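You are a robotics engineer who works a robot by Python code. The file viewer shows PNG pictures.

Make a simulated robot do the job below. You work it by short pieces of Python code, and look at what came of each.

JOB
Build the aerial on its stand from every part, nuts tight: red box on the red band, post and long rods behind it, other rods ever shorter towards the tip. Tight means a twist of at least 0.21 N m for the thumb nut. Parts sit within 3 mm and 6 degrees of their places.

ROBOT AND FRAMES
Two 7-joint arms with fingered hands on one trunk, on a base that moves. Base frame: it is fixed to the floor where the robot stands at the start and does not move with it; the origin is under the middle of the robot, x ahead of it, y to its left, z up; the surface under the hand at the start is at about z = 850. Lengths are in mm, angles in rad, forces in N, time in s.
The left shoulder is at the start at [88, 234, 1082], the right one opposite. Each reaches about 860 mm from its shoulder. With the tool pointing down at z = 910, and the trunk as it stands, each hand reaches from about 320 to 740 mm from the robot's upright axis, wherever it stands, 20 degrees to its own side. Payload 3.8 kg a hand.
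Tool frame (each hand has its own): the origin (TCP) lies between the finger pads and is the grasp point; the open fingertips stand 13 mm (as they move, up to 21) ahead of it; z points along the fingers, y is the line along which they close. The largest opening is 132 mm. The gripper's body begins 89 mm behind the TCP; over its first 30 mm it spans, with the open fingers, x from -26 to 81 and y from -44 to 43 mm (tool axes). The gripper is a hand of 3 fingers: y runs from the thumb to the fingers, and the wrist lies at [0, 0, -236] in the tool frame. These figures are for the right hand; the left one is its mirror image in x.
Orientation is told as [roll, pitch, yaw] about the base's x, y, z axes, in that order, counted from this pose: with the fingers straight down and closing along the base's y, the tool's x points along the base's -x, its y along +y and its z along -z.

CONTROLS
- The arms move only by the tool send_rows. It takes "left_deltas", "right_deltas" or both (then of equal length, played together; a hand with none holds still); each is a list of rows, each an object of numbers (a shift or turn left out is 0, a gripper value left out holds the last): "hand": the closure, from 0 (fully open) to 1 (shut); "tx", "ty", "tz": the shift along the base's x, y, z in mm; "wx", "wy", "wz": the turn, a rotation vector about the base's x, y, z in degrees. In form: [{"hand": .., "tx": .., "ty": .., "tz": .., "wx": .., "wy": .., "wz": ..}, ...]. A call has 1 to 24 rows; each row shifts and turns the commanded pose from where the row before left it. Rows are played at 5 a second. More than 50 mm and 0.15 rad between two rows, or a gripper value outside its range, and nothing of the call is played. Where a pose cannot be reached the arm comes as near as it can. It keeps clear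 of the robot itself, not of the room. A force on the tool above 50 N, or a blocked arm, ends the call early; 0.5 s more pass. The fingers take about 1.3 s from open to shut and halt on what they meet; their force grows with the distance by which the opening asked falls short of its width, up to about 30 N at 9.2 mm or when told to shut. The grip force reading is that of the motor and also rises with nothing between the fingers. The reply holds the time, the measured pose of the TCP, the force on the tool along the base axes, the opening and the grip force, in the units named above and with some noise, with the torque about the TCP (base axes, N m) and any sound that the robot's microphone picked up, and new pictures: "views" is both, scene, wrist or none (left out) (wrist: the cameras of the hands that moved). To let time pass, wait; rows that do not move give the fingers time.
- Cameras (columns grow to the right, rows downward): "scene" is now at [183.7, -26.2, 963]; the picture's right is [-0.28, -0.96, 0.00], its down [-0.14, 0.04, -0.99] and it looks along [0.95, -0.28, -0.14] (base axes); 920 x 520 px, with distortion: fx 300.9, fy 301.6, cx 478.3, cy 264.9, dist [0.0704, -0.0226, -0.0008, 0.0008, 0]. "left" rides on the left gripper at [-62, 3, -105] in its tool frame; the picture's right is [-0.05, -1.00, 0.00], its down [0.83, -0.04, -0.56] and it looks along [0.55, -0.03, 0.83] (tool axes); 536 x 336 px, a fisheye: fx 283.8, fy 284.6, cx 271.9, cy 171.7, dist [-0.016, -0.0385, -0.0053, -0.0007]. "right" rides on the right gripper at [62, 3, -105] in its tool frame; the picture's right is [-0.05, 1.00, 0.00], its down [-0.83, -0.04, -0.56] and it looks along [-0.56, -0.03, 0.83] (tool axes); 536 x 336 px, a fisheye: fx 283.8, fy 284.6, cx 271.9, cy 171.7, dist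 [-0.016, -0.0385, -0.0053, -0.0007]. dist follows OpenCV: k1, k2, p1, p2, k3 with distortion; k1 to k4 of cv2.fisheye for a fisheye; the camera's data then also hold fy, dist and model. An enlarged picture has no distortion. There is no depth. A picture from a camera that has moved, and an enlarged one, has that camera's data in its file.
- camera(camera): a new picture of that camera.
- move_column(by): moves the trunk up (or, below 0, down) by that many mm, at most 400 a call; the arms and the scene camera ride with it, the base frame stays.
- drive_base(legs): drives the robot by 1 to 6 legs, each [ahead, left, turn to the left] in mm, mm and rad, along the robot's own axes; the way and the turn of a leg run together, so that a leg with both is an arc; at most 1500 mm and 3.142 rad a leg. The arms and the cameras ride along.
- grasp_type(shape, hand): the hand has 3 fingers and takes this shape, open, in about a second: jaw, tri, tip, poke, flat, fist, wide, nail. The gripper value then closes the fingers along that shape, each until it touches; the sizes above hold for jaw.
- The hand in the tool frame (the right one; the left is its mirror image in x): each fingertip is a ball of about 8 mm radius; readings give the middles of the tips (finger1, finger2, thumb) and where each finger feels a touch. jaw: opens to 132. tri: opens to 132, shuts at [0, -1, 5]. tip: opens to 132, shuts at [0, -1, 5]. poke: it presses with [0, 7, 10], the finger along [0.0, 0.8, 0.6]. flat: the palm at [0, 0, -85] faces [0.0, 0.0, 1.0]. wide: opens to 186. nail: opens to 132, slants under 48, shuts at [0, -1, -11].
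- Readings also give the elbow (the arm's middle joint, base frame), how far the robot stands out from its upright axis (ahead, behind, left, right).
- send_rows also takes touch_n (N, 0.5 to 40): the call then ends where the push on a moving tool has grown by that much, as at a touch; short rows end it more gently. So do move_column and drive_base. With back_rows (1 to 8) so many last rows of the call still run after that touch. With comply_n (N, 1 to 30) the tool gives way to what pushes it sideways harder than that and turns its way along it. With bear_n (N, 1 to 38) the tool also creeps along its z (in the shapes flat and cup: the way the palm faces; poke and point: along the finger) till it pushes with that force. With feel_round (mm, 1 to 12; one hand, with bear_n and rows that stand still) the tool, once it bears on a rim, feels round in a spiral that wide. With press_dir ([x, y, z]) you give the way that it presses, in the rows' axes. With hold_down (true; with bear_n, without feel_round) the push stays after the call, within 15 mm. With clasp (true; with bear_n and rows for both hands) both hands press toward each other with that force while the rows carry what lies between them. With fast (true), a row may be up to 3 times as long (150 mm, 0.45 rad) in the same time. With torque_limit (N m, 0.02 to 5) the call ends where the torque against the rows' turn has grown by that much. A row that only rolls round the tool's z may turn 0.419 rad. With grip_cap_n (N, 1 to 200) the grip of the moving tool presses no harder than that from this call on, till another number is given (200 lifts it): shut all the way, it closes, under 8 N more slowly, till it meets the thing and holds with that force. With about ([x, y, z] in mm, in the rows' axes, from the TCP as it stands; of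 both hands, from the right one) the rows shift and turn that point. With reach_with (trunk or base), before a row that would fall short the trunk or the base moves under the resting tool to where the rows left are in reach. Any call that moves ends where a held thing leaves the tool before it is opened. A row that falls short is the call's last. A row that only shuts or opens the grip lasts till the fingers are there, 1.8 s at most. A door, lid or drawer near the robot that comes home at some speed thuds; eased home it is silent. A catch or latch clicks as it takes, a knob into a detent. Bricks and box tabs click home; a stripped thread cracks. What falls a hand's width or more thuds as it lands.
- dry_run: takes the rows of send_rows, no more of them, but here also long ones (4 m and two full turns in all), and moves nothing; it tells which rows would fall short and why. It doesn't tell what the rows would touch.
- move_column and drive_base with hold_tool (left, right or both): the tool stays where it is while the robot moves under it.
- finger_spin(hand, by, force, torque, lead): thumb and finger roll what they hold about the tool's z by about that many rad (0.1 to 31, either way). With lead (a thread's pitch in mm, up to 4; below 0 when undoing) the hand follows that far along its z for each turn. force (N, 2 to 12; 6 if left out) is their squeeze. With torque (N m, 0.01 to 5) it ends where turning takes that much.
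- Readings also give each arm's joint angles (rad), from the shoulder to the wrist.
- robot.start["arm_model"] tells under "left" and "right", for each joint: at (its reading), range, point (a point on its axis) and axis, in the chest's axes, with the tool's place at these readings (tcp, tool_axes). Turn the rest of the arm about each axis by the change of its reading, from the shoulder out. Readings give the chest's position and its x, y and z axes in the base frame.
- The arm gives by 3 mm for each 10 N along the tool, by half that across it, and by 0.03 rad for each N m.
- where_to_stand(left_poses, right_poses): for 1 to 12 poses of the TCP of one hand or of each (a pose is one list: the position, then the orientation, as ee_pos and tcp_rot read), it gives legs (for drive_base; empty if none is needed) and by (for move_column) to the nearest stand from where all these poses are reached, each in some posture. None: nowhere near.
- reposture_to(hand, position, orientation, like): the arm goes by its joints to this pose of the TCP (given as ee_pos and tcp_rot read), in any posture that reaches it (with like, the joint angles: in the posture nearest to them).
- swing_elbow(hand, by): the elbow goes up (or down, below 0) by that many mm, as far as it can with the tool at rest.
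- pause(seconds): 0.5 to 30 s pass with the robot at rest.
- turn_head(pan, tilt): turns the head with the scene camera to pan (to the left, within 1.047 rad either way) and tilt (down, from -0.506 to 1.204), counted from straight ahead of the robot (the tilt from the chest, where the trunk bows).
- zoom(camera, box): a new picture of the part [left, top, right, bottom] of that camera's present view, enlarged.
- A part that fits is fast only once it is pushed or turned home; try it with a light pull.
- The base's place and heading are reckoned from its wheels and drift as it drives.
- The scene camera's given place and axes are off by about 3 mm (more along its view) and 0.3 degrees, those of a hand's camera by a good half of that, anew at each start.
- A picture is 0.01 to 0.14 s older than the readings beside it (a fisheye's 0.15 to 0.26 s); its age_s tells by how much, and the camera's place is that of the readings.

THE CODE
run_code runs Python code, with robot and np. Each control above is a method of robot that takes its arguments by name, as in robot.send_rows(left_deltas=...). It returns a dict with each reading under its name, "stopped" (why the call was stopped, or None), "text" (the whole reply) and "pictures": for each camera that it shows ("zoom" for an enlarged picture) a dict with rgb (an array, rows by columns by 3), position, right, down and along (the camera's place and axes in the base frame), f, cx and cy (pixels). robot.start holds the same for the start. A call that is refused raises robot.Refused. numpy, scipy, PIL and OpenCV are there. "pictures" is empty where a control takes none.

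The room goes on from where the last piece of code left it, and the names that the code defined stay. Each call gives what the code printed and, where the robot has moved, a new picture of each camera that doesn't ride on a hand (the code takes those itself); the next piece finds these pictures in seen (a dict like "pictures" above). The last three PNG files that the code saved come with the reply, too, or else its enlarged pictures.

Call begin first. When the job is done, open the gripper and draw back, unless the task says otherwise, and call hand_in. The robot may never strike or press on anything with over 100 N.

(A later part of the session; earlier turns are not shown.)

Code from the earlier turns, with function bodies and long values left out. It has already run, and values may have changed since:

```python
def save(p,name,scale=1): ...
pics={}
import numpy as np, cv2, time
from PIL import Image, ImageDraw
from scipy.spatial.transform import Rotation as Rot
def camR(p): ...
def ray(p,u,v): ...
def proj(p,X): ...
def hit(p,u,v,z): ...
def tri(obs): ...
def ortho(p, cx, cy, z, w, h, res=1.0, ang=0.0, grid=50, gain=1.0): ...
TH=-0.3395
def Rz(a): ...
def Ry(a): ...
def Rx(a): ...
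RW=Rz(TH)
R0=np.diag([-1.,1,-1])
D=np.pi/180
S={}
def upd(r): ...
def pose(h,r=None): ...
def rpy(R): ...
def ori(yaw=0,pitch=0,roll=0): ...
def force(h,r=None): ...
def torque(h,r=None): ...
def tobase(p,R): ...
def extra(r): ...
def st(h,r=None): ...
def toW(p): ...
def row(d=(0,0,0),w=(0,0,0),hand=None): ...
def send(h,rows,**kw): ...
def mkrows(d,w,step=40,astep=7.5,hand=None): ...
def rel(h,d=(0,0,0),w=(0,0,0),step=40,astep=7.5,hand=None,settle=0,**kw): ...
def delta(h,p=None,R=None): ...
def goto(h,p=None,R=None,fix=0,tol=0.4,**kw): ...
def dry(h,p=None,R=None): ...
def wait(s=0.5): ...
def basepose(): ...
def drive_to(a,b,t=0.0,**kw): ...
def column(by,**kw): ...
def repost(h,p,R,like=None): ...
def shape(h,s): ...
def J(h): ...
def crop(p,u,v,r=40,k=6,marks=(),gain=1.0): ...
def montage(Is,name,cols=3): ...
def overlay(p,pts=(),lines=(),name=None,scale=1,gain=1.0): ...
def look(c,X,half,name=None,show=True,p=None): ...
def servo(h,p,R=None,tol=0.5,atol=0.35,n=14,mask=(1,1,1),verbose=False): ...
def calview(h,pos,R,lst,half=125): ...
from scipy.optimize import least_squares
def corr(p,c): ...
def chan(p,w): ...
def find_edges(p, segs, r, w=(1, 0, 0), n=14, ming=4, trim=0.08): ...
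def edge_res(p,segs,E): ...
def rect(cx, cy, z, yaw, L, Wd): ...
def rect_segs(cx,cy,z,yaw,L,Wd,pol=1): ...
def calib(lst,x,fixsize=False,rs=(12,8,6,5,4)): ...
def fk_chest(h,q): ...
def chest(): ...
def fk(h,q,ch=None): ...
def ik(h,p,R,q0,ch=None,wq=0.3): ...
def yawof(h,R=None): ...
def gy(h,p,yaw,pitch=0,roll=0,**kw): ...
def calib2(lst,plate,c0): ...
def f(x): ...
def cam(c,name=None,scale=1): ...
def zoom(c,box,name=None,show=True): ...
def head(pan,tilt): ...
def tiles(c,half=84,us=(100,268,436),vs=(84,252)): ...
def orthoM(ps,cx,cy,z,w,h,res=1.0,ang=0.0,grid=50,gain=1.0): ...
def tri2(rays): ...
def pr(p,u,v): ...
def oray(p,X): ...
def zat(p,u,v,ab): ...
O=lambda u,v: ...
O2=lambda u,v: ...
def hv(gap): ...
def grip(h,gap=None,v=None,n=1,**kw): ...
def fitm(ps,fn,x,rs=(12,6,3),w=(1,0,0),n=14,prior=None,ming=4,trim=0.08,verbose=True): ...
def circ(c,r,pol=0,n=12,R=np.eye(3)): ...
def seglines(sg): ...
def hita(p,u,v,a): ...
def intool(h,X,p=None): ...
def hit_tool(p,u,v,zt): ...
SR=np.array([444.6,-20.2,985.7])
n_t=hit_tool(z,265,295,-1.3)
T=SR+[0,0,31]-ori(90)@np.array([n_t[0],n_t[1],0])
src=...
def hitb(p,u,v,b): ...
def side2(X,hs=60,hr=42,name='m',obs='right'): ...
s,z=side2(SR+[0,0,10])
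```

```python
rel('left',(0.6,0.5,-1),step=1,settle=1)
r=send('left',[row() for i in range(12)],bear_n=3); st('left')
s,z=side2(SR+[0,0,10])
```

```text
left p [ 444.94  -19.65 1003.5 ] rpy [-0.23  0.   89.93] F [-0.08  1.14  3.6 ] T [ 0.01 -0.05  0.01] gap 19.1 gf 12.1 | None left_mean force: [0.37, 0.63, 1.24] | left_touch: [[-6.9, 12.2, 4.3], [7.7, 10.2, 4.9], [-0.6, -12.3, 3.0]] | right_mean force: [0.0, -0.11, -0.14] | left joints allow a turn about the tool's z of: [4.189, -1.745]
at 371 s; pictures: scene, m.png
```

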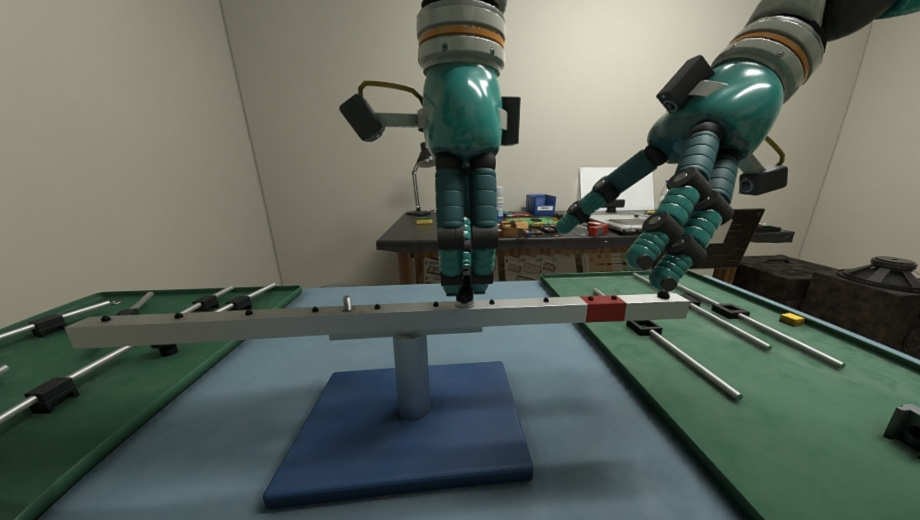

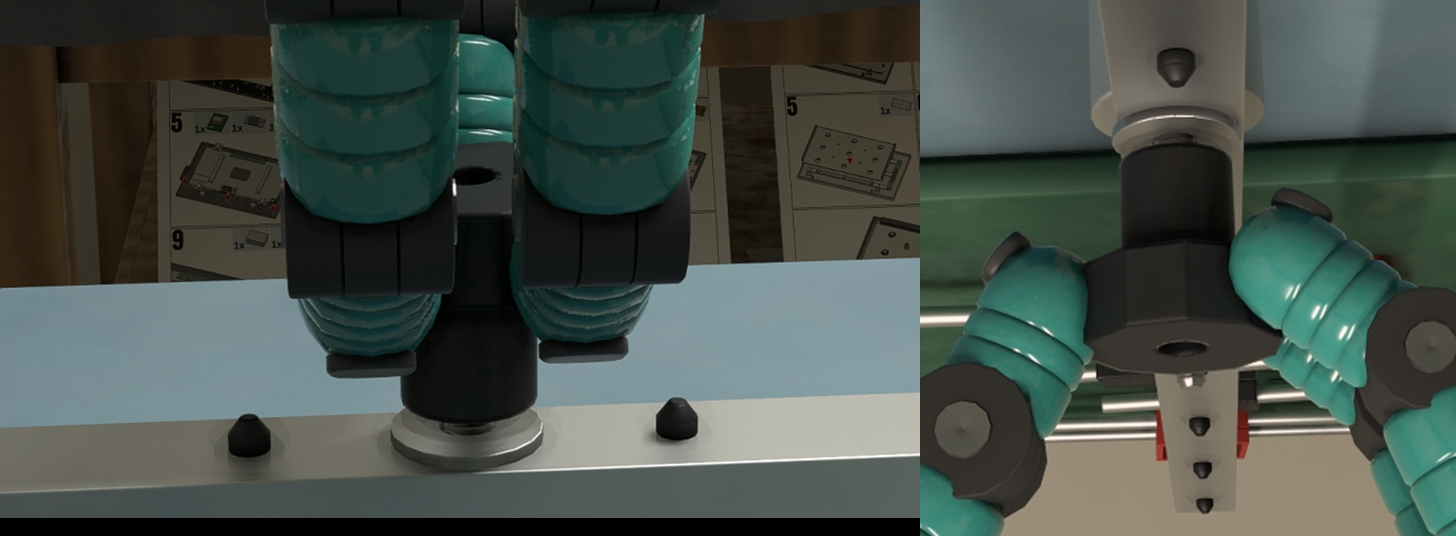

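```python
r=upd(robot.finger_spin(hand='left',by=6.3,lead=1.0,torque=0.1)); st('left'); print(S['left_fingertips'])
s,z=side2(SR+[0,0,10])
```

```text
left p [ 443.77  -19.64 1001.4 ] rpy [  0.11   0.34 -91.19] F [-0.98  0.08 -0.5 ] T [ 0.03 -0.01  0.03] gap 28.2 gf 0.0 | None left_mean force: [0.19, 0.16, 0.25] | right_mean force: [-0.05, -0.1, 0.1] | fingers rolled: 6.301 | strokes: 3
[[-11.8, 21.6, 4.9], [11.7, 21.8, 4.4], [-0.2, -23.8, 5.5]]
at 390 s; pictures: scene, m.png
```

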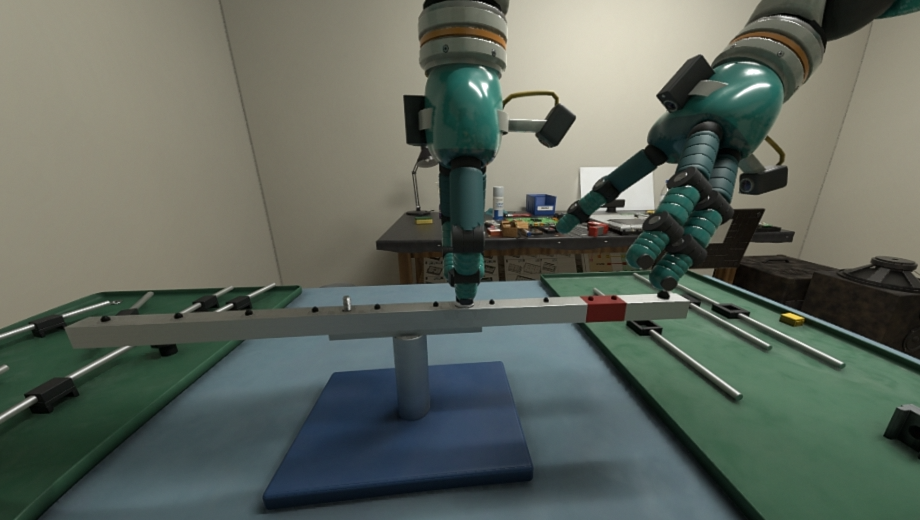

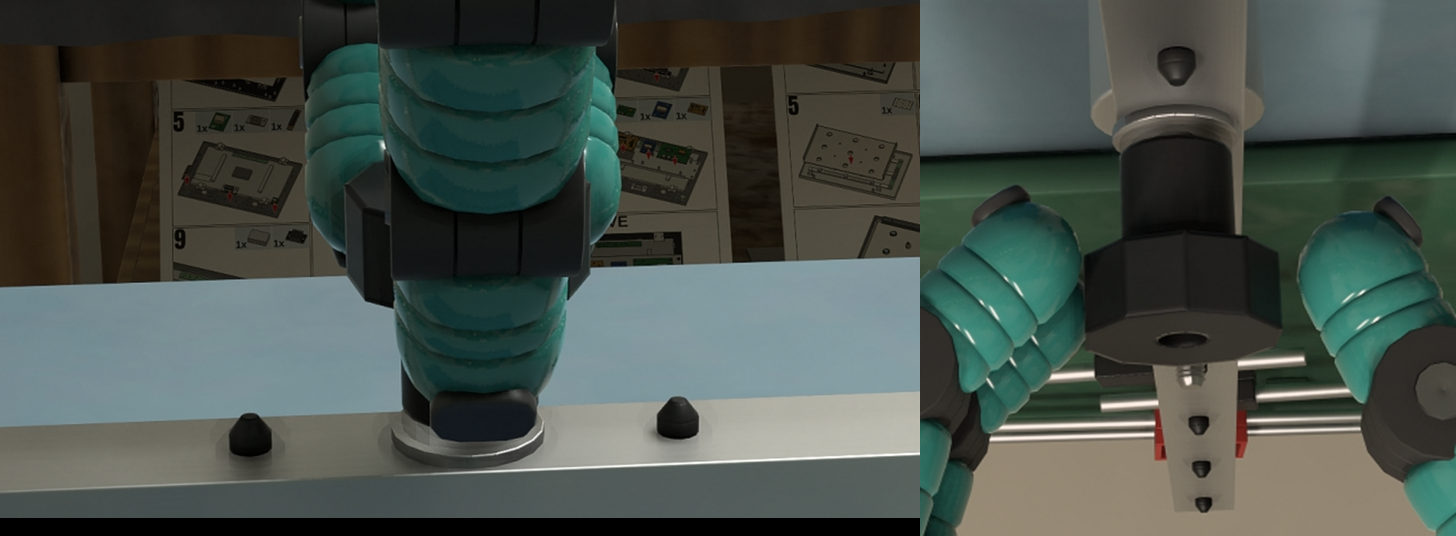

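```python
r=upd(robot.finger_spin(hand='left',by=16,lead=1.25,torque=0.1)); st('left'); print(S['left_fingertips'],J('left'))
s,z=side2(SR+[0,0,10])
```

```text
left p [444.16 -20.14 996.7 ] rpy [   0.17   -0.29 -108.32] F [ 0.09  0.03 -0.6 ] T [ 0.03  0.01 -0.02] gap 28.9 gf 0.0 | None left_mean force: [0.05, 0.3, 0.01] | right_mean force: [-0.02, 0.0, 0.01] | fingers rolled: 16.005 | strokes: 6
[[-11.8, 21.6, 4.9], [11.7, 21.8, 4.4], [0.9, -23.2, 4.2]] [ 1.68  0.52 -1.22  1.52 -1.53  1.62 -2.12]
at 448 s; pictures: scene, m.png
```

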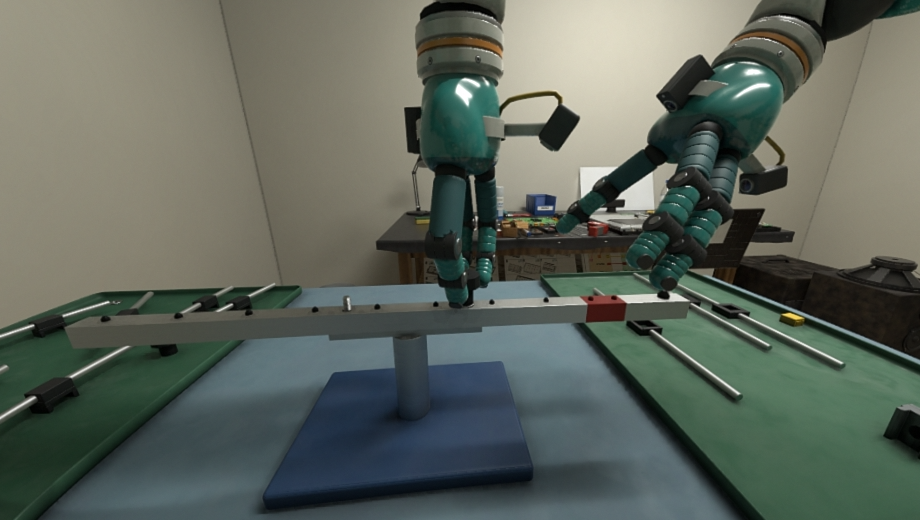

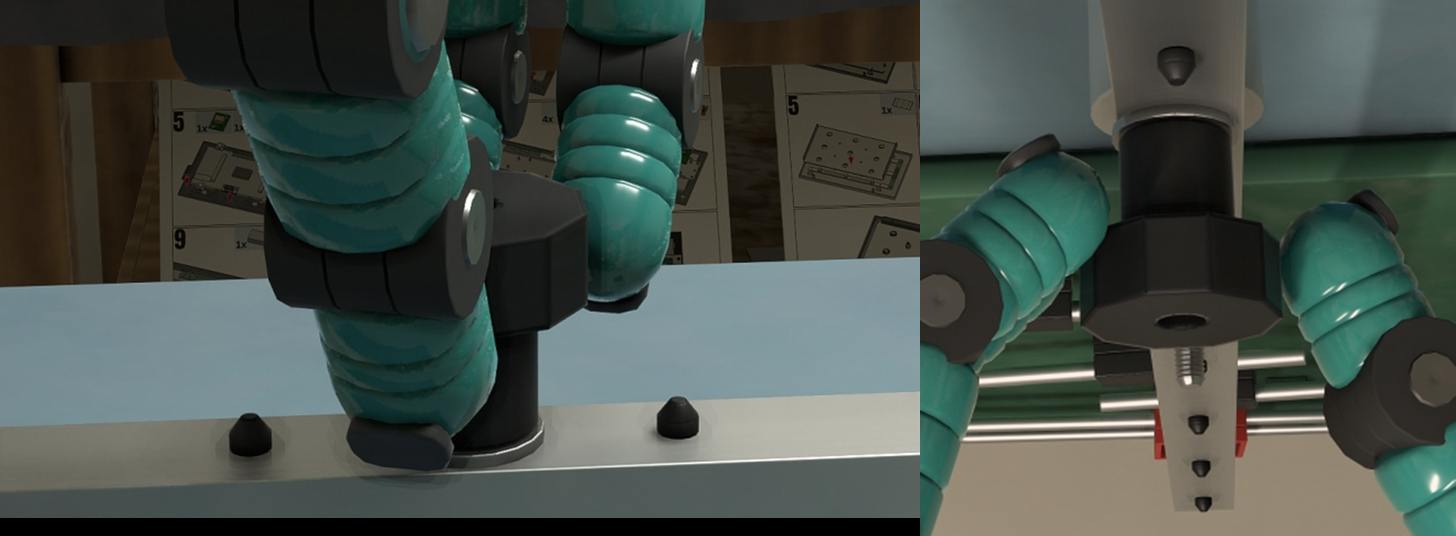

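```python
src=r'''
def meanT(h,n=6):
    Ts=[];Fs=[]
    for i in range(n):
        wait(0.5); Ts.append(torque(h)); Fs.append(force(h))
    return np.mean(Fs,0),np.mean(Ts,0)
'''
open('/workdir/lib13.py','w').write(src); exec(src)
grip('left',42)
T=np.array([444.6,-20.4,1001.3])
gy('left',T,90); servo('left',T,ori(90),tol=0.8,verbose=True)
F0,T0=meanT('left'); print(F0,T0)
grip('left',v=1,n=3,grip_cap_n=200); st('left')
F,Tq=meanT('left'); print(F-F0,(Tq-T0).round(3))
r=send('left',[row(w=(0,0,-6)) for i in range(24)],torque_limit=0.12); st('left')
F,Tq=meanT('left'); print(F-F0,'%.3f %.3f %.3f'%tuple(Tq-T0))
s,z=side2(SR+[0,0,10])
```

```text
servo 1 [-0.3   0.64  0.3 ] [ 0.11 -0.06  0.13]
[-0.09 -0.15 -0.15] [-0.    0.01  0.  ]
left p [ 444.96  -20.6  1001.  ] rpy [ 0.06  0.29 89.81] F [-0.1  -1.52  0.  ] T [ 0.04  0.06 -0.01] gap 18.4 gf 30.2 | None left_mean force: [-0.36, -0.43, 0.0] | left_touch: [[-9.7, 10.8, 5.3], [8.9, 7.2, 4.6], [-1.1, -14.5, 2.7]] | right_mean force: [0.02, 0.0, 0.14] | left joints allow a turn about the tool's z of: [4.189, -1.571]
[ 0.22 -0.93  0.13] [-0.    0.03 -0.03]
left p [ 443.66  -19.04 1000.1 ] rpy [  0.46   0.52 -41.74] F [0.02 4.46 0.9 ] T [ 0.03 -0.01  0.04] gap 18.7 gf 29.9 | stopped in row 23 (left hand): the torque grew by the amount asked; the commanded pose is now the measured one left_touch: [[-8.7, 11.9, 5.1], [9.0, 7.6, 5.7], [-1.4, -14.6, 3.3]] | left joints allow a turn about the tool's z of: [1.92, -4.014] | stopped in row 23 (left hand): the torque grew by the amount asked; the commanded pose is now the measured one
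[-1.06  3.25  0.4 ] 0.019 0.001 0.008
at 474 s; pictures: scene, m.png
```

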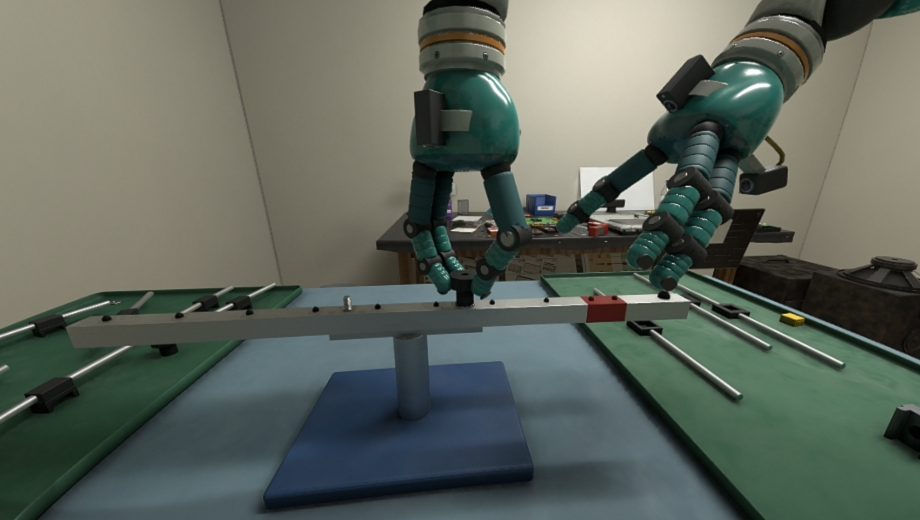

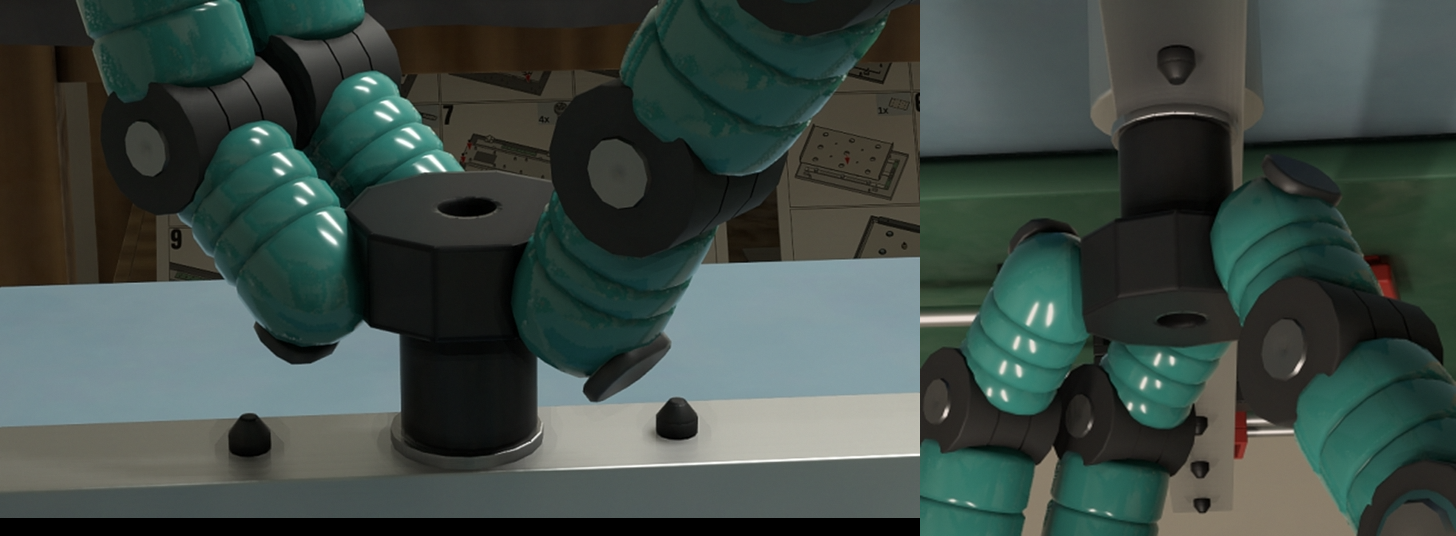

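```python
for i in range(20):
    r=send('left',[row(w=(0,0,-2)),row()])
    F,Tq=meanT('left',4); print('%.1f'%yawof('left'),F-F0,'%.3f'%(Tq-T0)[2],S['left_fingertips'],S['left_finger_force'],r.get('stopped'),[l for l in r['text'].split('\n') if 'sound' in l or 'heard' in l])
    if (Tq-T0)[2]>0.29: break
s,z=side2(SR+[0,0,10])
```

```text
-43.7 [-0.8   2.97  0.02] 0.089 [[-12.1, 14.9, 3.7], [11.9, 12.0, 5.1], [0.7, -18.2, 3.2]] 29.8 None []
-45.8 [-0.29  2.35  0.38] 0.114 [[-12.1, 14.9, 3.7], [11.9, 12.0, 5.1], [0.7, -18.2, 3.2]] 30.6 None []
-47.5 [0.08 0.55 0.28] 0.112 [[-12.1, 14.9, 3.7], [11.9, 12.0, 5.1], [0.7, -18.2, 3.2]] 29.9 None []
-49.5 [0.13 2.5  0.03] 0.139 [[-12.1, 14.9, 3.7], [11.9, 12.0, 5.1], [0.7, -18.2, 3.2]] 30.0 None []
-51.7 [-0.21  3.18  0.38] 0.144 [[-12.1, 14.9, 3.7], [11.9, 12.0, 5.1], [0.7, -18.2, 3.2]] 29.2 None []
-53.4 [0.26 3.11 0.15] 0.152 [[-12.1, 14.9, 3.7], [11.9, 12.0, 5.1], [0.7, -18.2, 3.2]] 30.2 None []
-55.4 [ 0.47  2.83 -0.08] 0.152 [[-12.1, 14.9, 3.7], [11.9, 12.0, 5.1], [0.7, -18.2, 3.2]] 30.2 None []
-57.6 [0.1  3.13 0.47] 0.152 [[-12.1, 14.9, 3.7], [11.8, 11.6, 4.5], [0.6, -19.4, 4.1]] 30.4 None []
-59.3 [0.16 2.57 0.22] 0.142 [[-12.1, 14.9, 3.7], [11.8, 11.6, 4.5], [0.6, -19.4, 4.1]] 29.7 None []
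-61.4 [-0.49  3.45  0.12] 0.152 [[-12.1, 14.9, 3.7], [11.8, 10.5, 4.9], [0.6, -19.4, 4.1]] 29.9 None []
-63.5 [0.4  1.01 0.22] 0.147 [[-12.1, 14.9, 3.7], [12.5, 11.3, 4.6], [0.6, -19.4, 4.1]] 30.3 None []
-65.5 [-0.39  2.93  0.27] 0.162 [[-12.1, 14.9, 3.7], [11.8, 10.7, 4.2], [0.6, -19.4, 4.1]] 30.0 None []
-67.5 [1.26 2.4  0.38] 0.159 [[-12.1, 14.9, 3.7], [11.8, 10.7, 4.2], [0.6, -19.4, 4.1]] 30.2 None []
-69.4 [-0.19  3.05  0.43] 0.202 [[-12.1, 14.9, 3.7], [11.8, 10.7, 4.2], [0.6, -19.4, 4.1]] 29.9 None []
-71.4 [0.51 2.48 0.07] 0.189 [[-12.1, 14.9, 3.7], [11.8, 10.7, 4.2], [0.6, -19.4, 4.1]] 30.0 None []
-73.7 [0.06 0.75 0.12] 0.194 [[-12.1, 14.9, 3.7], [11.8, 10.7, 4.2], [0.6, -19.4, 4.1]] 30.1 None []
-75.3 [-0.13  2.73  0.45] 0.222 [[-12.1, 14.9, 3.7], [11.7, 11.7, 4.8], [0.3, -19.0, 3.5]] 30.6 None []
-77.4 [1.36 2.56 0.03] 0.214 [[-12.1, 14.9, 3.7], [11.7, 11.7, 4.8], [0.3, -19.0, 3.5]] 29.7 None []
-79.4 [ 1.85  2.53 -0.15] 0.199 [[-12.1, 14.9, 3.7], [11.7, 11.7, 4.8], [0.3, -19.0, 3.5]] 30.0 None []
-81.0 [1.97 2.78 0.12] 0.184 [[-12.1, 14.9, 3.7], [11.7, 11.7, 4.8], [0.3, -19.0, 3.5]] 30.3 None []
at 525 s; pictures: scene, m.png
```

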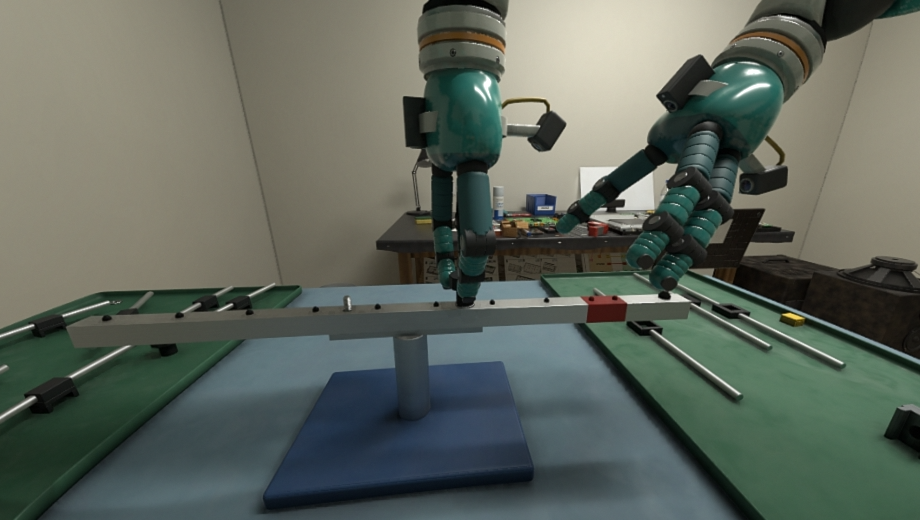

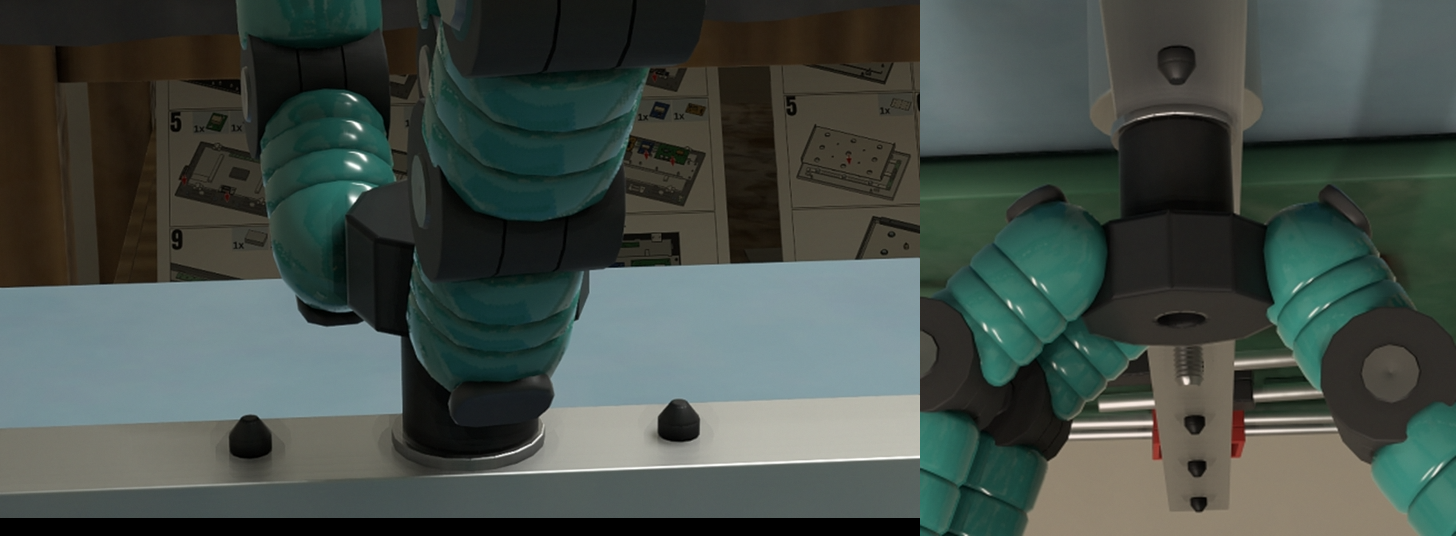

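```python
Is=[]
def knobpic(h):
    P,R=pose(h); p=cam(h); z=zoom(h,[272-60,163-60,272+60,163+60]); return Image.fromarray(np.clip(255*(z['rgb']/255.)**0.7,0,255).astype(np.uint8)).resize((400,400))
Is.append(knobpic('left'))
for i in range(12):
    r=send('left',[row(w=(0,0,-3)),row()])
    F,Tq=meanT('left',5); print('%.1f'%yawof('left'),F-F0,'%.3f'%(Tq-T0)[2],S['left_finger_force'],r.get('stopped'))
    if i%4==3: Is.append(knobpic('left'))
    if (Tq-T0)[2]>0.30: break
Is.append(knobpic('left')); montage(Is,'k',5)
s,z=side2(SR+[0,0,10])
```

```text
-84.0 [1.42 4.61 0.23] 0.217 29.8 None
-87.3 [1.6  2.49 0.43] 0.227 30.2 None
-90.3 [1.56 2.77 0.47] 0.213 30.0 None
-93.4 [ 0.08  2.44 -0.29] 0.225 30.1 None
-96.5 [ 0.21  3.06 -0.03] 0.181 30.0 None
-99.6 [1.59 2.34 0.15] 0.247 30.4 None
-102.1 [1.88 2.65 0.29] 0.247 30.2 None
-105.3 [2.55 2.74 0.41] 0.249 29.9 None
-108.2 [1.94 3.8  0.09] 0.261 30.2 None
-111.1 [1.58 5.05 0.37] 0.291 29.3 None
-114.1 [1.79 4.11 0.11] 0.283 30.0 None
-117.2 [ 3.79  2.52 -0.09] 0.299 30.5 None
at 562 s; pictures: scene, k.png, m.png
```

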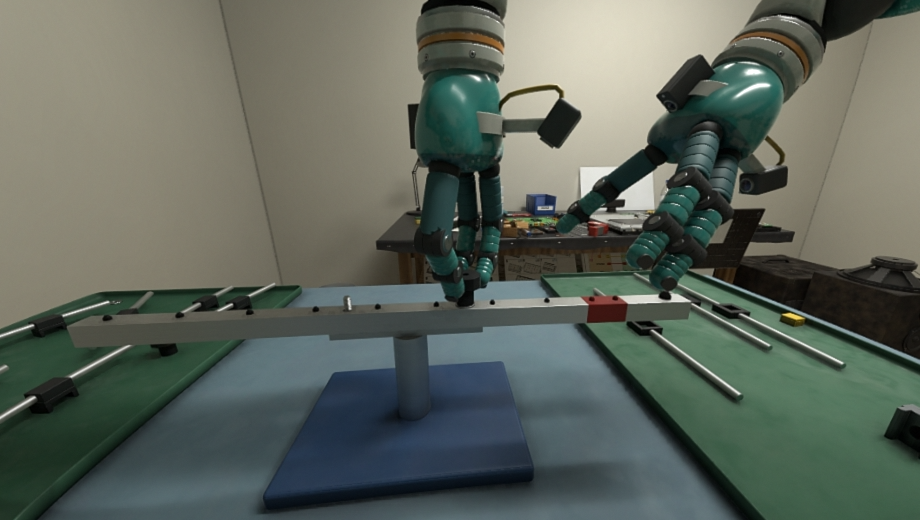

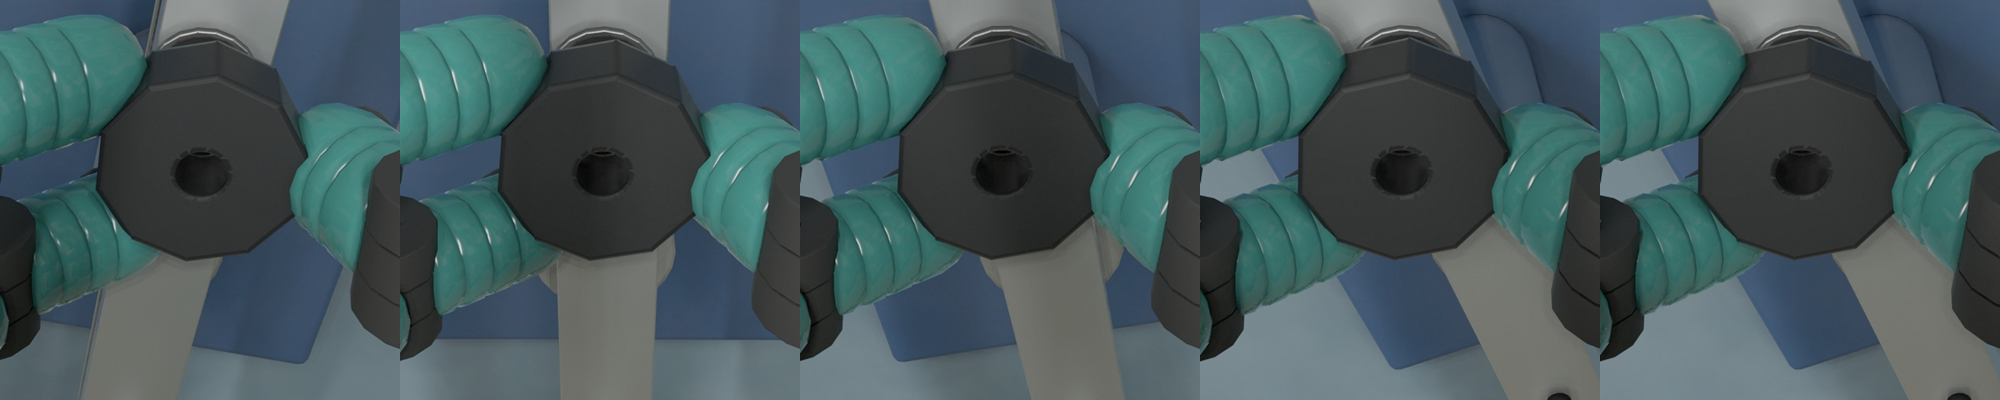

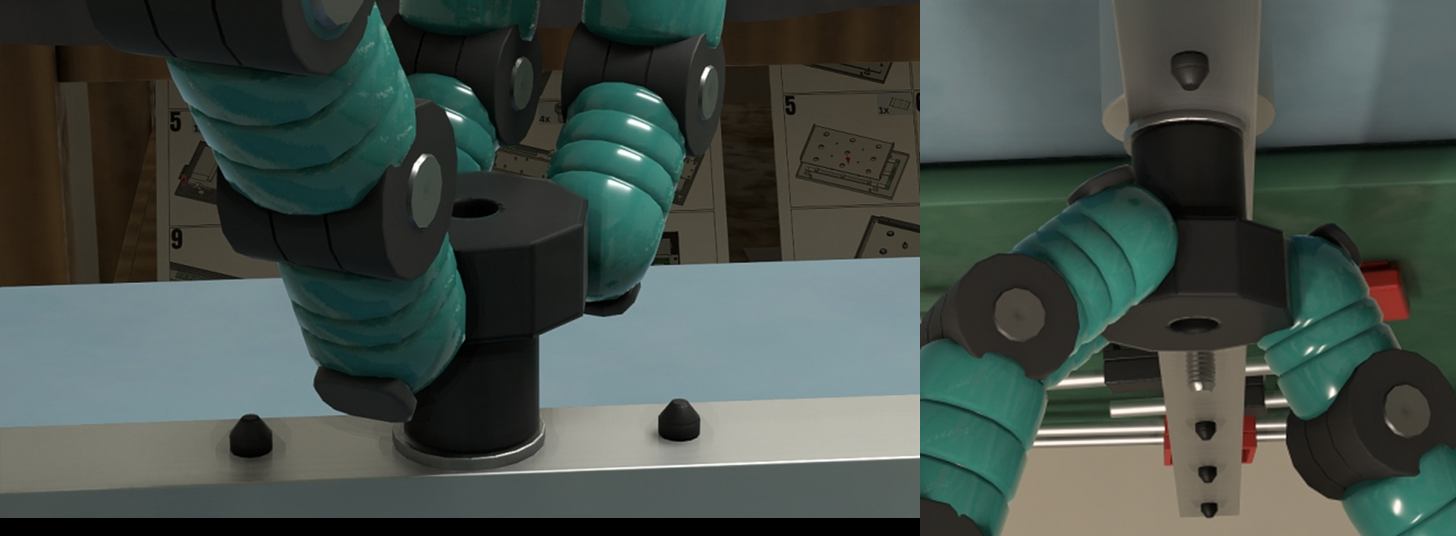

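```python
for i in range(4):
    r=send('left',[row(w=(0,0,-3)),row()])
    F,Tq=meanT('left',5); print('%.1f'%yawof('left'),F-F0,'%.3f'%(Tq-T0)[2],S['left_finger_force'],r.get('stopped'),extra(r)[-80:])
    if (Tq-T0)[2]>0.325: break
grip('left',44,n=2); rel('left',(0,0,50),step=12)
gy('left',[445,150,1070],0)
s,z=side2(SR+[0,0,10])
gy('right',[420,-330,1080],180)
```

```text
-120.2 [3.47 2.47 0.37] 0.305 29.8 None , -13.2, 2.8]] | left joints allow a turn about the tool's z of: [0.524, -5.236]
-123.0 [ 4.14  1.78 -0.01] 0.323 30.2 None , -13.1, 3.0]] | left joints allow a turn about the tool's z of: [0.524, -5.411]
-126.3 [3.73 2.33 0.21] 0.327 30.0 None , -12.8, 3.5]] | left joints allow a turn about the tool's z of: [0.524, -5.411]
at 582 s; pictures: scene, m.png
```

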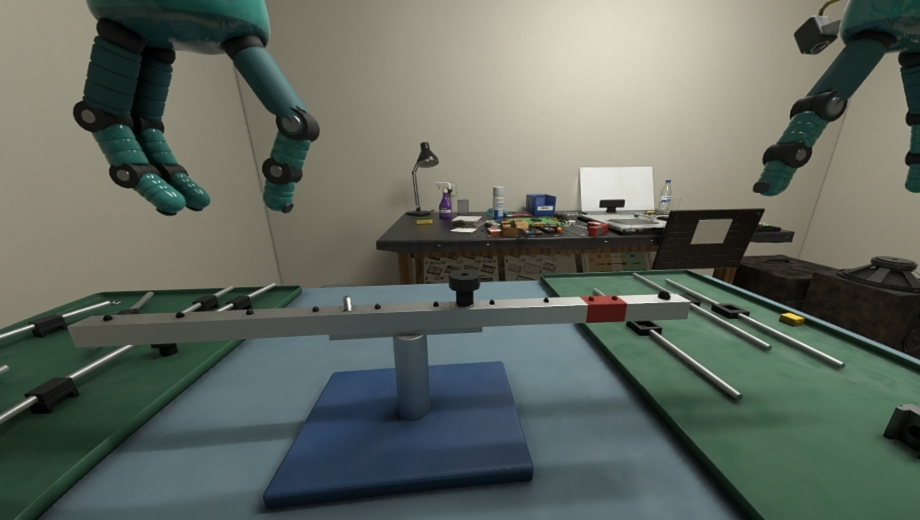

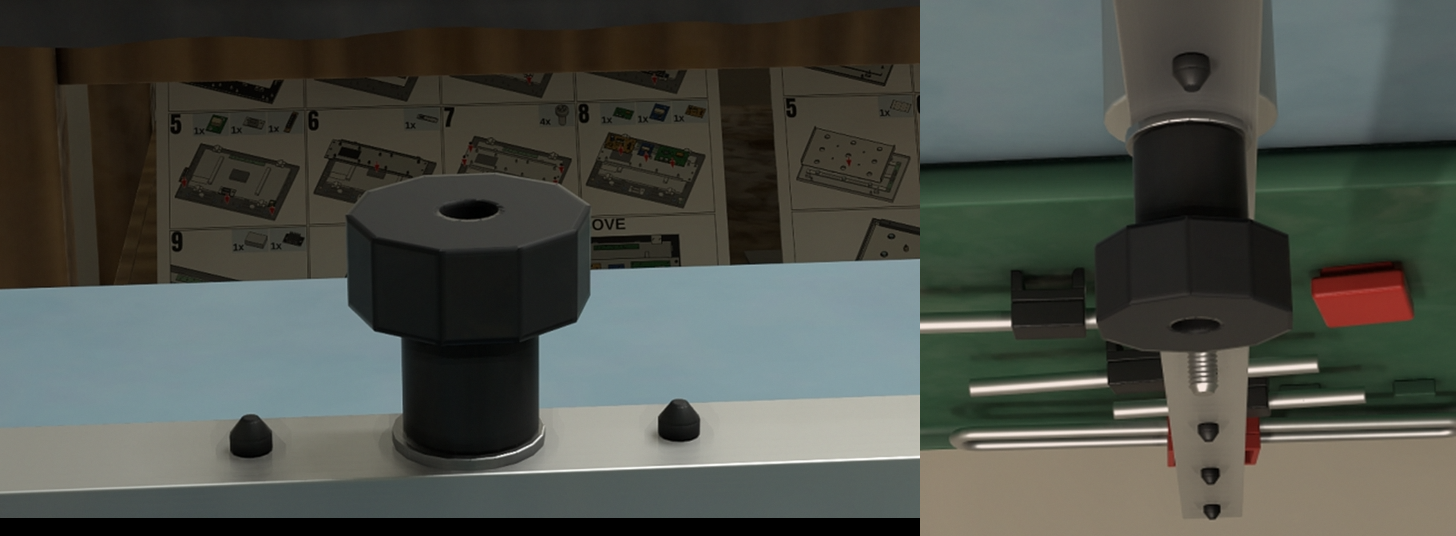

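```python
src=r'''
from scipy.spatial import ConvexHull
OFF=np.zeros(3)
def pose(h,r=None):
    r=r or S
    p=RW.T@(np.array(r[h+'_ee_pos'])-OFF); R=RW.T@Rot.from_euler('xyz',r[h+'_tcp_rot']).as_matrix()@R0
    return p,R
def tobase(p,R): return [float(x) for x in RW@np.array(p,float)+OFF]+[float(x) for x in Rot.from_matrix(RW@R@R0).as_euler('xyz')]
def toW(p):
    q=dict(p)
    for k in('right','down','along'): q[k]=RW.T@np.array(p[k],float)
    q['position']=RW.T@(np.array(p['position'],float)-OFF)
    return q
def basepose():
    x,y,t=S['robot x, y, heading']; q=RW.T@(np.array([x,y,0])-OFF); return q[0],q[1],t-TH
def chest(): return RW.T@(np.array(S['chest position'])-OFF), RW.T@np.array(S['chest axes']).T
def reframe(centre,x):
    # things are seen at centre+x[:2], turned by x[5] deg: move W with them
    global OFF,TH,RW
    c=np.array([centre[0],centre[1],0.]); cb=RW@(c+[x[0],x[1],0])+OFF
    TH=TH+x[5]*D; RW=Rz(TH); OFF=cb-RW@c
def hull_segs(p,pts,pol=0,minlen=0):
    pts=np.array(pts,float); q=proj(p,pts); v=ConvexHull(q).vertices; c=pts.mean(0)
    return [(pts[v[i]],pts[v[(i+1)%len(v)]],c,pol) for i in range(len(v)) if np.linalg.norm(pts[v[i]]-pts[v[(i+1)%len(v)]])>=minlen]
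def ring(c,r,n=12): return [np.array(c,float)+[r*np.cos(a),r*np.sin(a),0] for a in np.arange(n)*2*np.pi/n]
def xform(x,c):
    R=Rot.from_rotvec(np.array(x[3:6])*D).as_matrix(); return lambda P:(np.array(P)-c)@R.T+c+x[:3]
def tsegs(sg,f): return [(f(s[0]),f(s[1]),None if s[2] is None else f(s[2]),s[3]) for s in sg]
def tealmask(p):
    if '_teal' not in p:
        r,g,b=[p['rgb'][...,i].astype(float)+2 for i in range(3)]
        m=((g>1.55*r)&(b>1.4*r)&(b>0.8*g)&(b<1.17*g)).astype(np.uint8)
        m=cv2.morphologyEx(m,cv2.MORPH_OPEN,np.ones((5,5),np.uint8)); p['_teal']=cv2.dilate(m,np.ones((9,9),np.uint8))
    return p['_teal']
def fitrigid(items,centre,prior=(5,5,1,.01,.01,1),rs=(12,6,3,2),x=None,verbose=True,ming=4,ret=False):
    # items: (pic,segs,n per seg,channel weights)
    c=np.array(centre,float); x=np.zeros(6) if x is None else np.array(x,float); x0=x.copy(); pr_=np.array(prior,float)
    for r in rs:
        f=xform(x,c); Es=[]
        for p,sg,n,w in items:
            E=find_edges(p,tsegs(sg,f),r,w=w,n=n,ming=ming,trim=0.5/n if n<4 else 0.06)
            if len(E): E=E[tealmask(p)[E[:,3].round().astype(int),E[:,2].round().astype(int)]==0]
            if len(E)==0: continue
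            A=np.array([s[0] for s in sg],float);B=np.array([s[1] for s in sg],float); i=E[:,0].astype(int)
            Es.append((p,A[i]+(B[i]-A[i])*E[:,1:2],E))
        def raw(x):
            f=xform(x,c); return np.concatenate([((proj(p,f(X))-E[:,2:4])*E[:,4:6]).sum(1) for p,X,E in Es])
        k=max(0.6,r/6)
        def g(x):
            o=raw(x); return np.concatenate([np.sign(o)*np.sqrt(np.log1p((o/k)**2))*0.7,(x-x0)/pr_])
        s=least_squares(g,x); x=s.x
    o=raw(x); sd=np.sqrt(np.diag(np.linalg.inv(s.jac.T@s.jac)))
    if verbose: print('fit',x,'sd',sd,'med %.2f in %d/%d'%(np.median(abs(o)),(abs(o)<1).sum(),len(o)))
    return (x,sd,(abs(o)<1).sum(),len(o)) if ret else x
BOOM=dict(a=444.6,b=29.3,z=973.8,yaw=-0.5)
def bp(s,y=0,h=0):
    return np.array([BOOM['a'],BOOM['b'],BOOM['z']+h])+Rz(BOOM['yaw']*D)@np.array([y,s,0.])
PEGS=[-125,-75,-25,25,75,125,175,225]
def peg_pts(s,r=2.5,h1=2.0,h2=4.5,r2=1.0): return ring(bp(s),r,10)+ring(bp(s,0,h1),r,10)+ring(bp(s,0,h2),r2,6)
def boom_items(p,pegs=None,srange=(-150,240),skip=()):
    G=(.4,.35,.25); it=[]; sg=[]
    for s in (PEGS if pegs is None else pegs):
        u,v=proj(p,bp(s)); H,W=p['rgb'].shape[:2]
        if 8<u<W-8 and 8<v<H-8: sg+=hull_segs(p,peg_pts(s),pol=-1)
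    if sg: it.append((p,sg,1,G))
    yc=(Rz(-BOOM['yaw']*D)@(p['position']-bp(0)))[0]; sg=[]
    for s0 in np.arange(srange[0],srange[1]-9,10):
        if any(a<s0+5<b for a,b in skip): continue
        for y in(-9,9):
            sg.append((bp(s0,y),bp(s0+10,y),bp(s0+5,0),0))
    it.append((p,sg,2,(1,0,0)))
    return it
def showfit(items,x,centre,name,scale=1,gain=1.0):
    f=xform(x,np.array(centre,float)); ps=[]
    for it in items:
        if not any(it[0] is q for q in ps): ps.append(it[0])
    Is=[overlay(p,lines=[l for it in items if it[0] is p for l in seglines(tsegs(it[1],f))],scale=scale,gain=gain) for p in ps]
    if name: hcat(Is,name)
    return Is
def hcat(Is,name):
    M=Image.new('RGB',(sum(I.width for I in Is),max(I.height for I in Is))); x=0
    for I in Is: M.paste(I,(x,0)); x+=I.width
    M.save(name+'.png')
'''
open('/workdir/lib14.py','w').write(src); exec(src)
grip('left',v=0); Is=[]
for pos,yaw,pitch in [((465,170,1030),0,0),((425,170,1030),180,0),((445,190,1050),90,-30),((445,-80,1050),90,-30)]:
    gy('left',pos,yaw,pitch); wait(1)
    p=look('left',[445,pos[1]-(10 if pitch else 0),974],140); it=boom_items(p,skip=[(-70,-30)])
    x=fitrigid(it,bp(0),prior=(5,5,2,.01,.01,1)); Is+=showfit(it,x,bp(0),None)
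    print('at view:',xform(x,bp(0))(bp(pos[1]-30))-bp(pos[1]-30))
hcat(Is[1:],'m')
```

```text
fit [ 0.24  0.4   1.59  0.   -0.   -0.13] sd [0.16 0.08 0.22 0.01 0.01 0.04] med 0.20 in 129/129
at view: [0.57 0.4  1.59]
fit [-0.11  1.23  0.64  0.    0.   -0.14] sd [0.18 0.08 0.24 0.01 0.01 0.05] med 0.29 in 127/127
at view: [0.24 1.23 0.64]
fit [-1.39  0.05  0.48 -0.    0.   -0.16] sd [0.11 0.1  0.34 0.01 0.01 0.04] med 0.34 in 124/130
at view: [-0.95  0.04  0.48]
fit [ 0.57  0.4  -0.09  0.   -0.   -0.16] sd [0.12 0.14 0.54 0.01 0.01 0.08] med 0.26 in 72/73
at view: [ 0.26  0.4  -0.09]
at 600 s; pictures: scene, m.png
```

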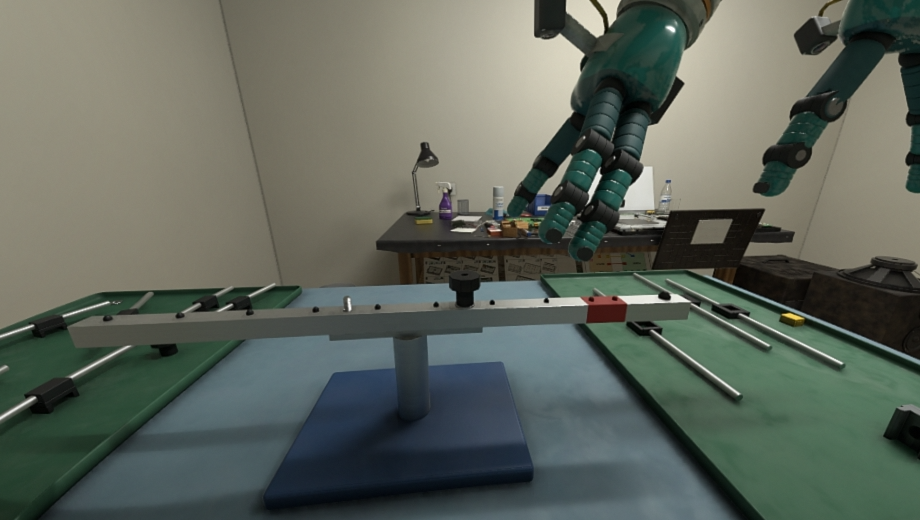

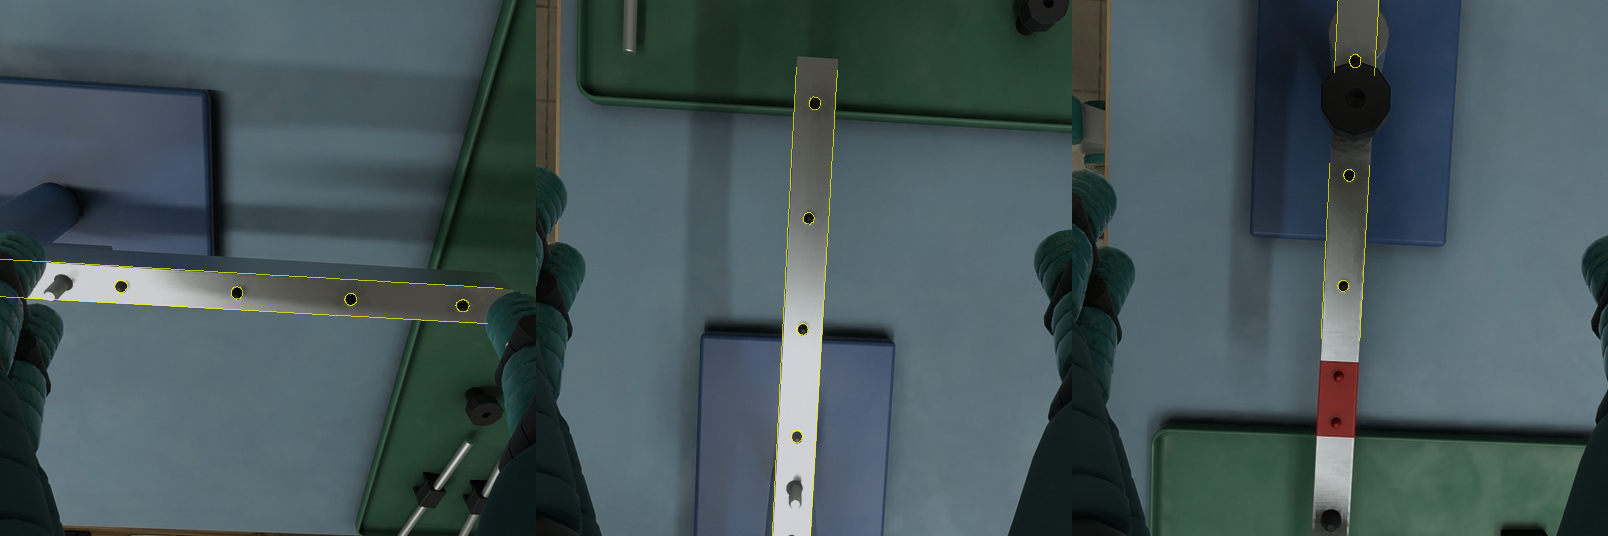

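```python
f=xform(x,bp(0)); inv=lambda X:Rz(-(BOOM['yaw']+x[5])*D)@(X-f(bp(0)))
print([inv(hit(p,u,v,975.5)) for u,v in[(266,377),(264,422)]],inv(hit(p,259,519,976.5)),inv(hit(p,266,361.5,974)),inv(hit(p,264,436.5,974)))
BOOM.update(a=444.4,b=29.8,z=974.2,yaw=-0.65)
gy('left',[400,250,1070],0,0)
gy('right',[380,-330,1100],180,0)
head(0,0.3)
p=look('scene',bp(60),200); it=boom_items(p,skip=[(-70,-30)]); x=fitrigid(it,bp(0),prior=(5,5,2,.01,.01,1)); showfit(it,x,bp(0),'f0')
drive_to(105,190,0)
head(0,0.7); wait(1)
p=look('scene',bp(150),300); it=boom_items(p,skip=[(-70,-30)]); x=fitrigid(it,bp(0),prior=(15,15,2,.01,.01,2),rs=(30,20,12,6,3,2)); showfit(it,x,bp(0),'f1')
```

```text
[array([  -0.21, -167.34,    1.79]), array([  -0.02, -188.68,    1.79])] [   0.06 -235.1     2.79] [  -0.6  -160.44    0.29] [   0.33 -196.25    0.29]
fit [-1.47 -0.48 -0.31  0.   -0.    0.14] sd [0.21 0.1  0.09 0.01 0.01 0.04] med 0.25 in 181/190
base [106.62 188.78   0.  ] None 
fit [ 0.44  0.88 -0.69  0.   -0.   -0.09] sd [0.2  0.08 0.1  0.01 0.01 0.05] med 0.21 in 153/155
at 610 s; pictures: scene, f0.png, f1.png
```

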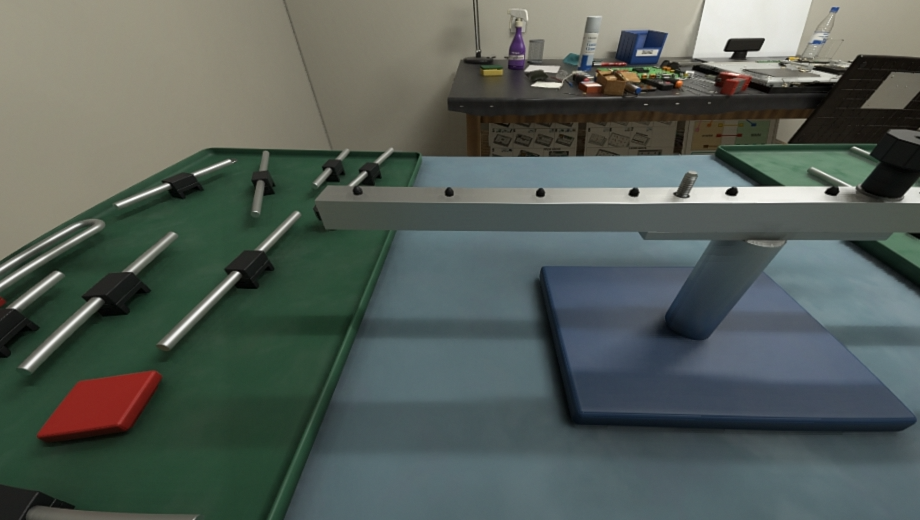

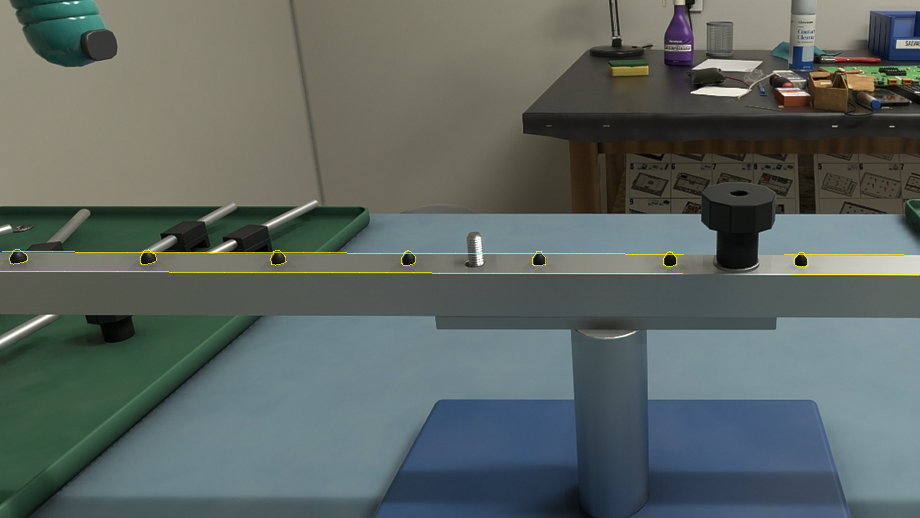

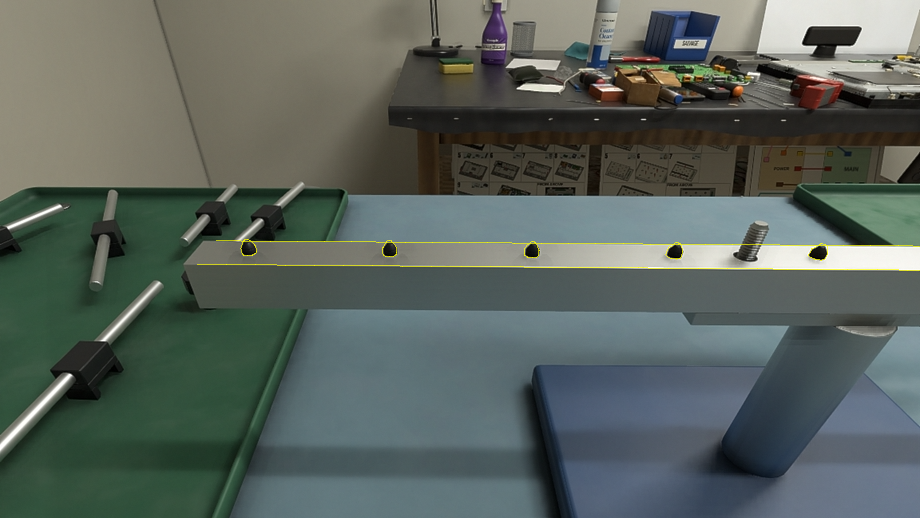

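```python
reframe(bp(0),[0.8,0.8,0,0,0,-0.1])
gy('left',[600,500,1060],0,-20); gy('left',[755,560,960],0,-30); wait(1); st('left'); print(J('left'))
p=cam('left'); t3=[p]+tiles('left',half=66,us=(140,268,396),vs=(66,170,270))
orthoM(t3,725,555,855,200,200,res=0.2,gain=1.4,grid=10).save('o1.png')
head(0.6,0.45); s=look('scene',[780,586,860],40,'s1')
```

```text
left p [752.95 563.96 960.9 ] rpy [ -0.11 -29.74   0.07] F [-0.54  0.02  0.5 ] T [0.   0.   0.01] gap 130.5 gf 0.0 | None left_mean force: [0.24, 0.12, -0.03] | right_mean force: [-0.11, 0.1, -0.32]
[ 1.54  1.2  -1.55  1.32 -1.62  0.86 -1.04]
at 614 s; pictures: scene, o1.png, s1.png
```

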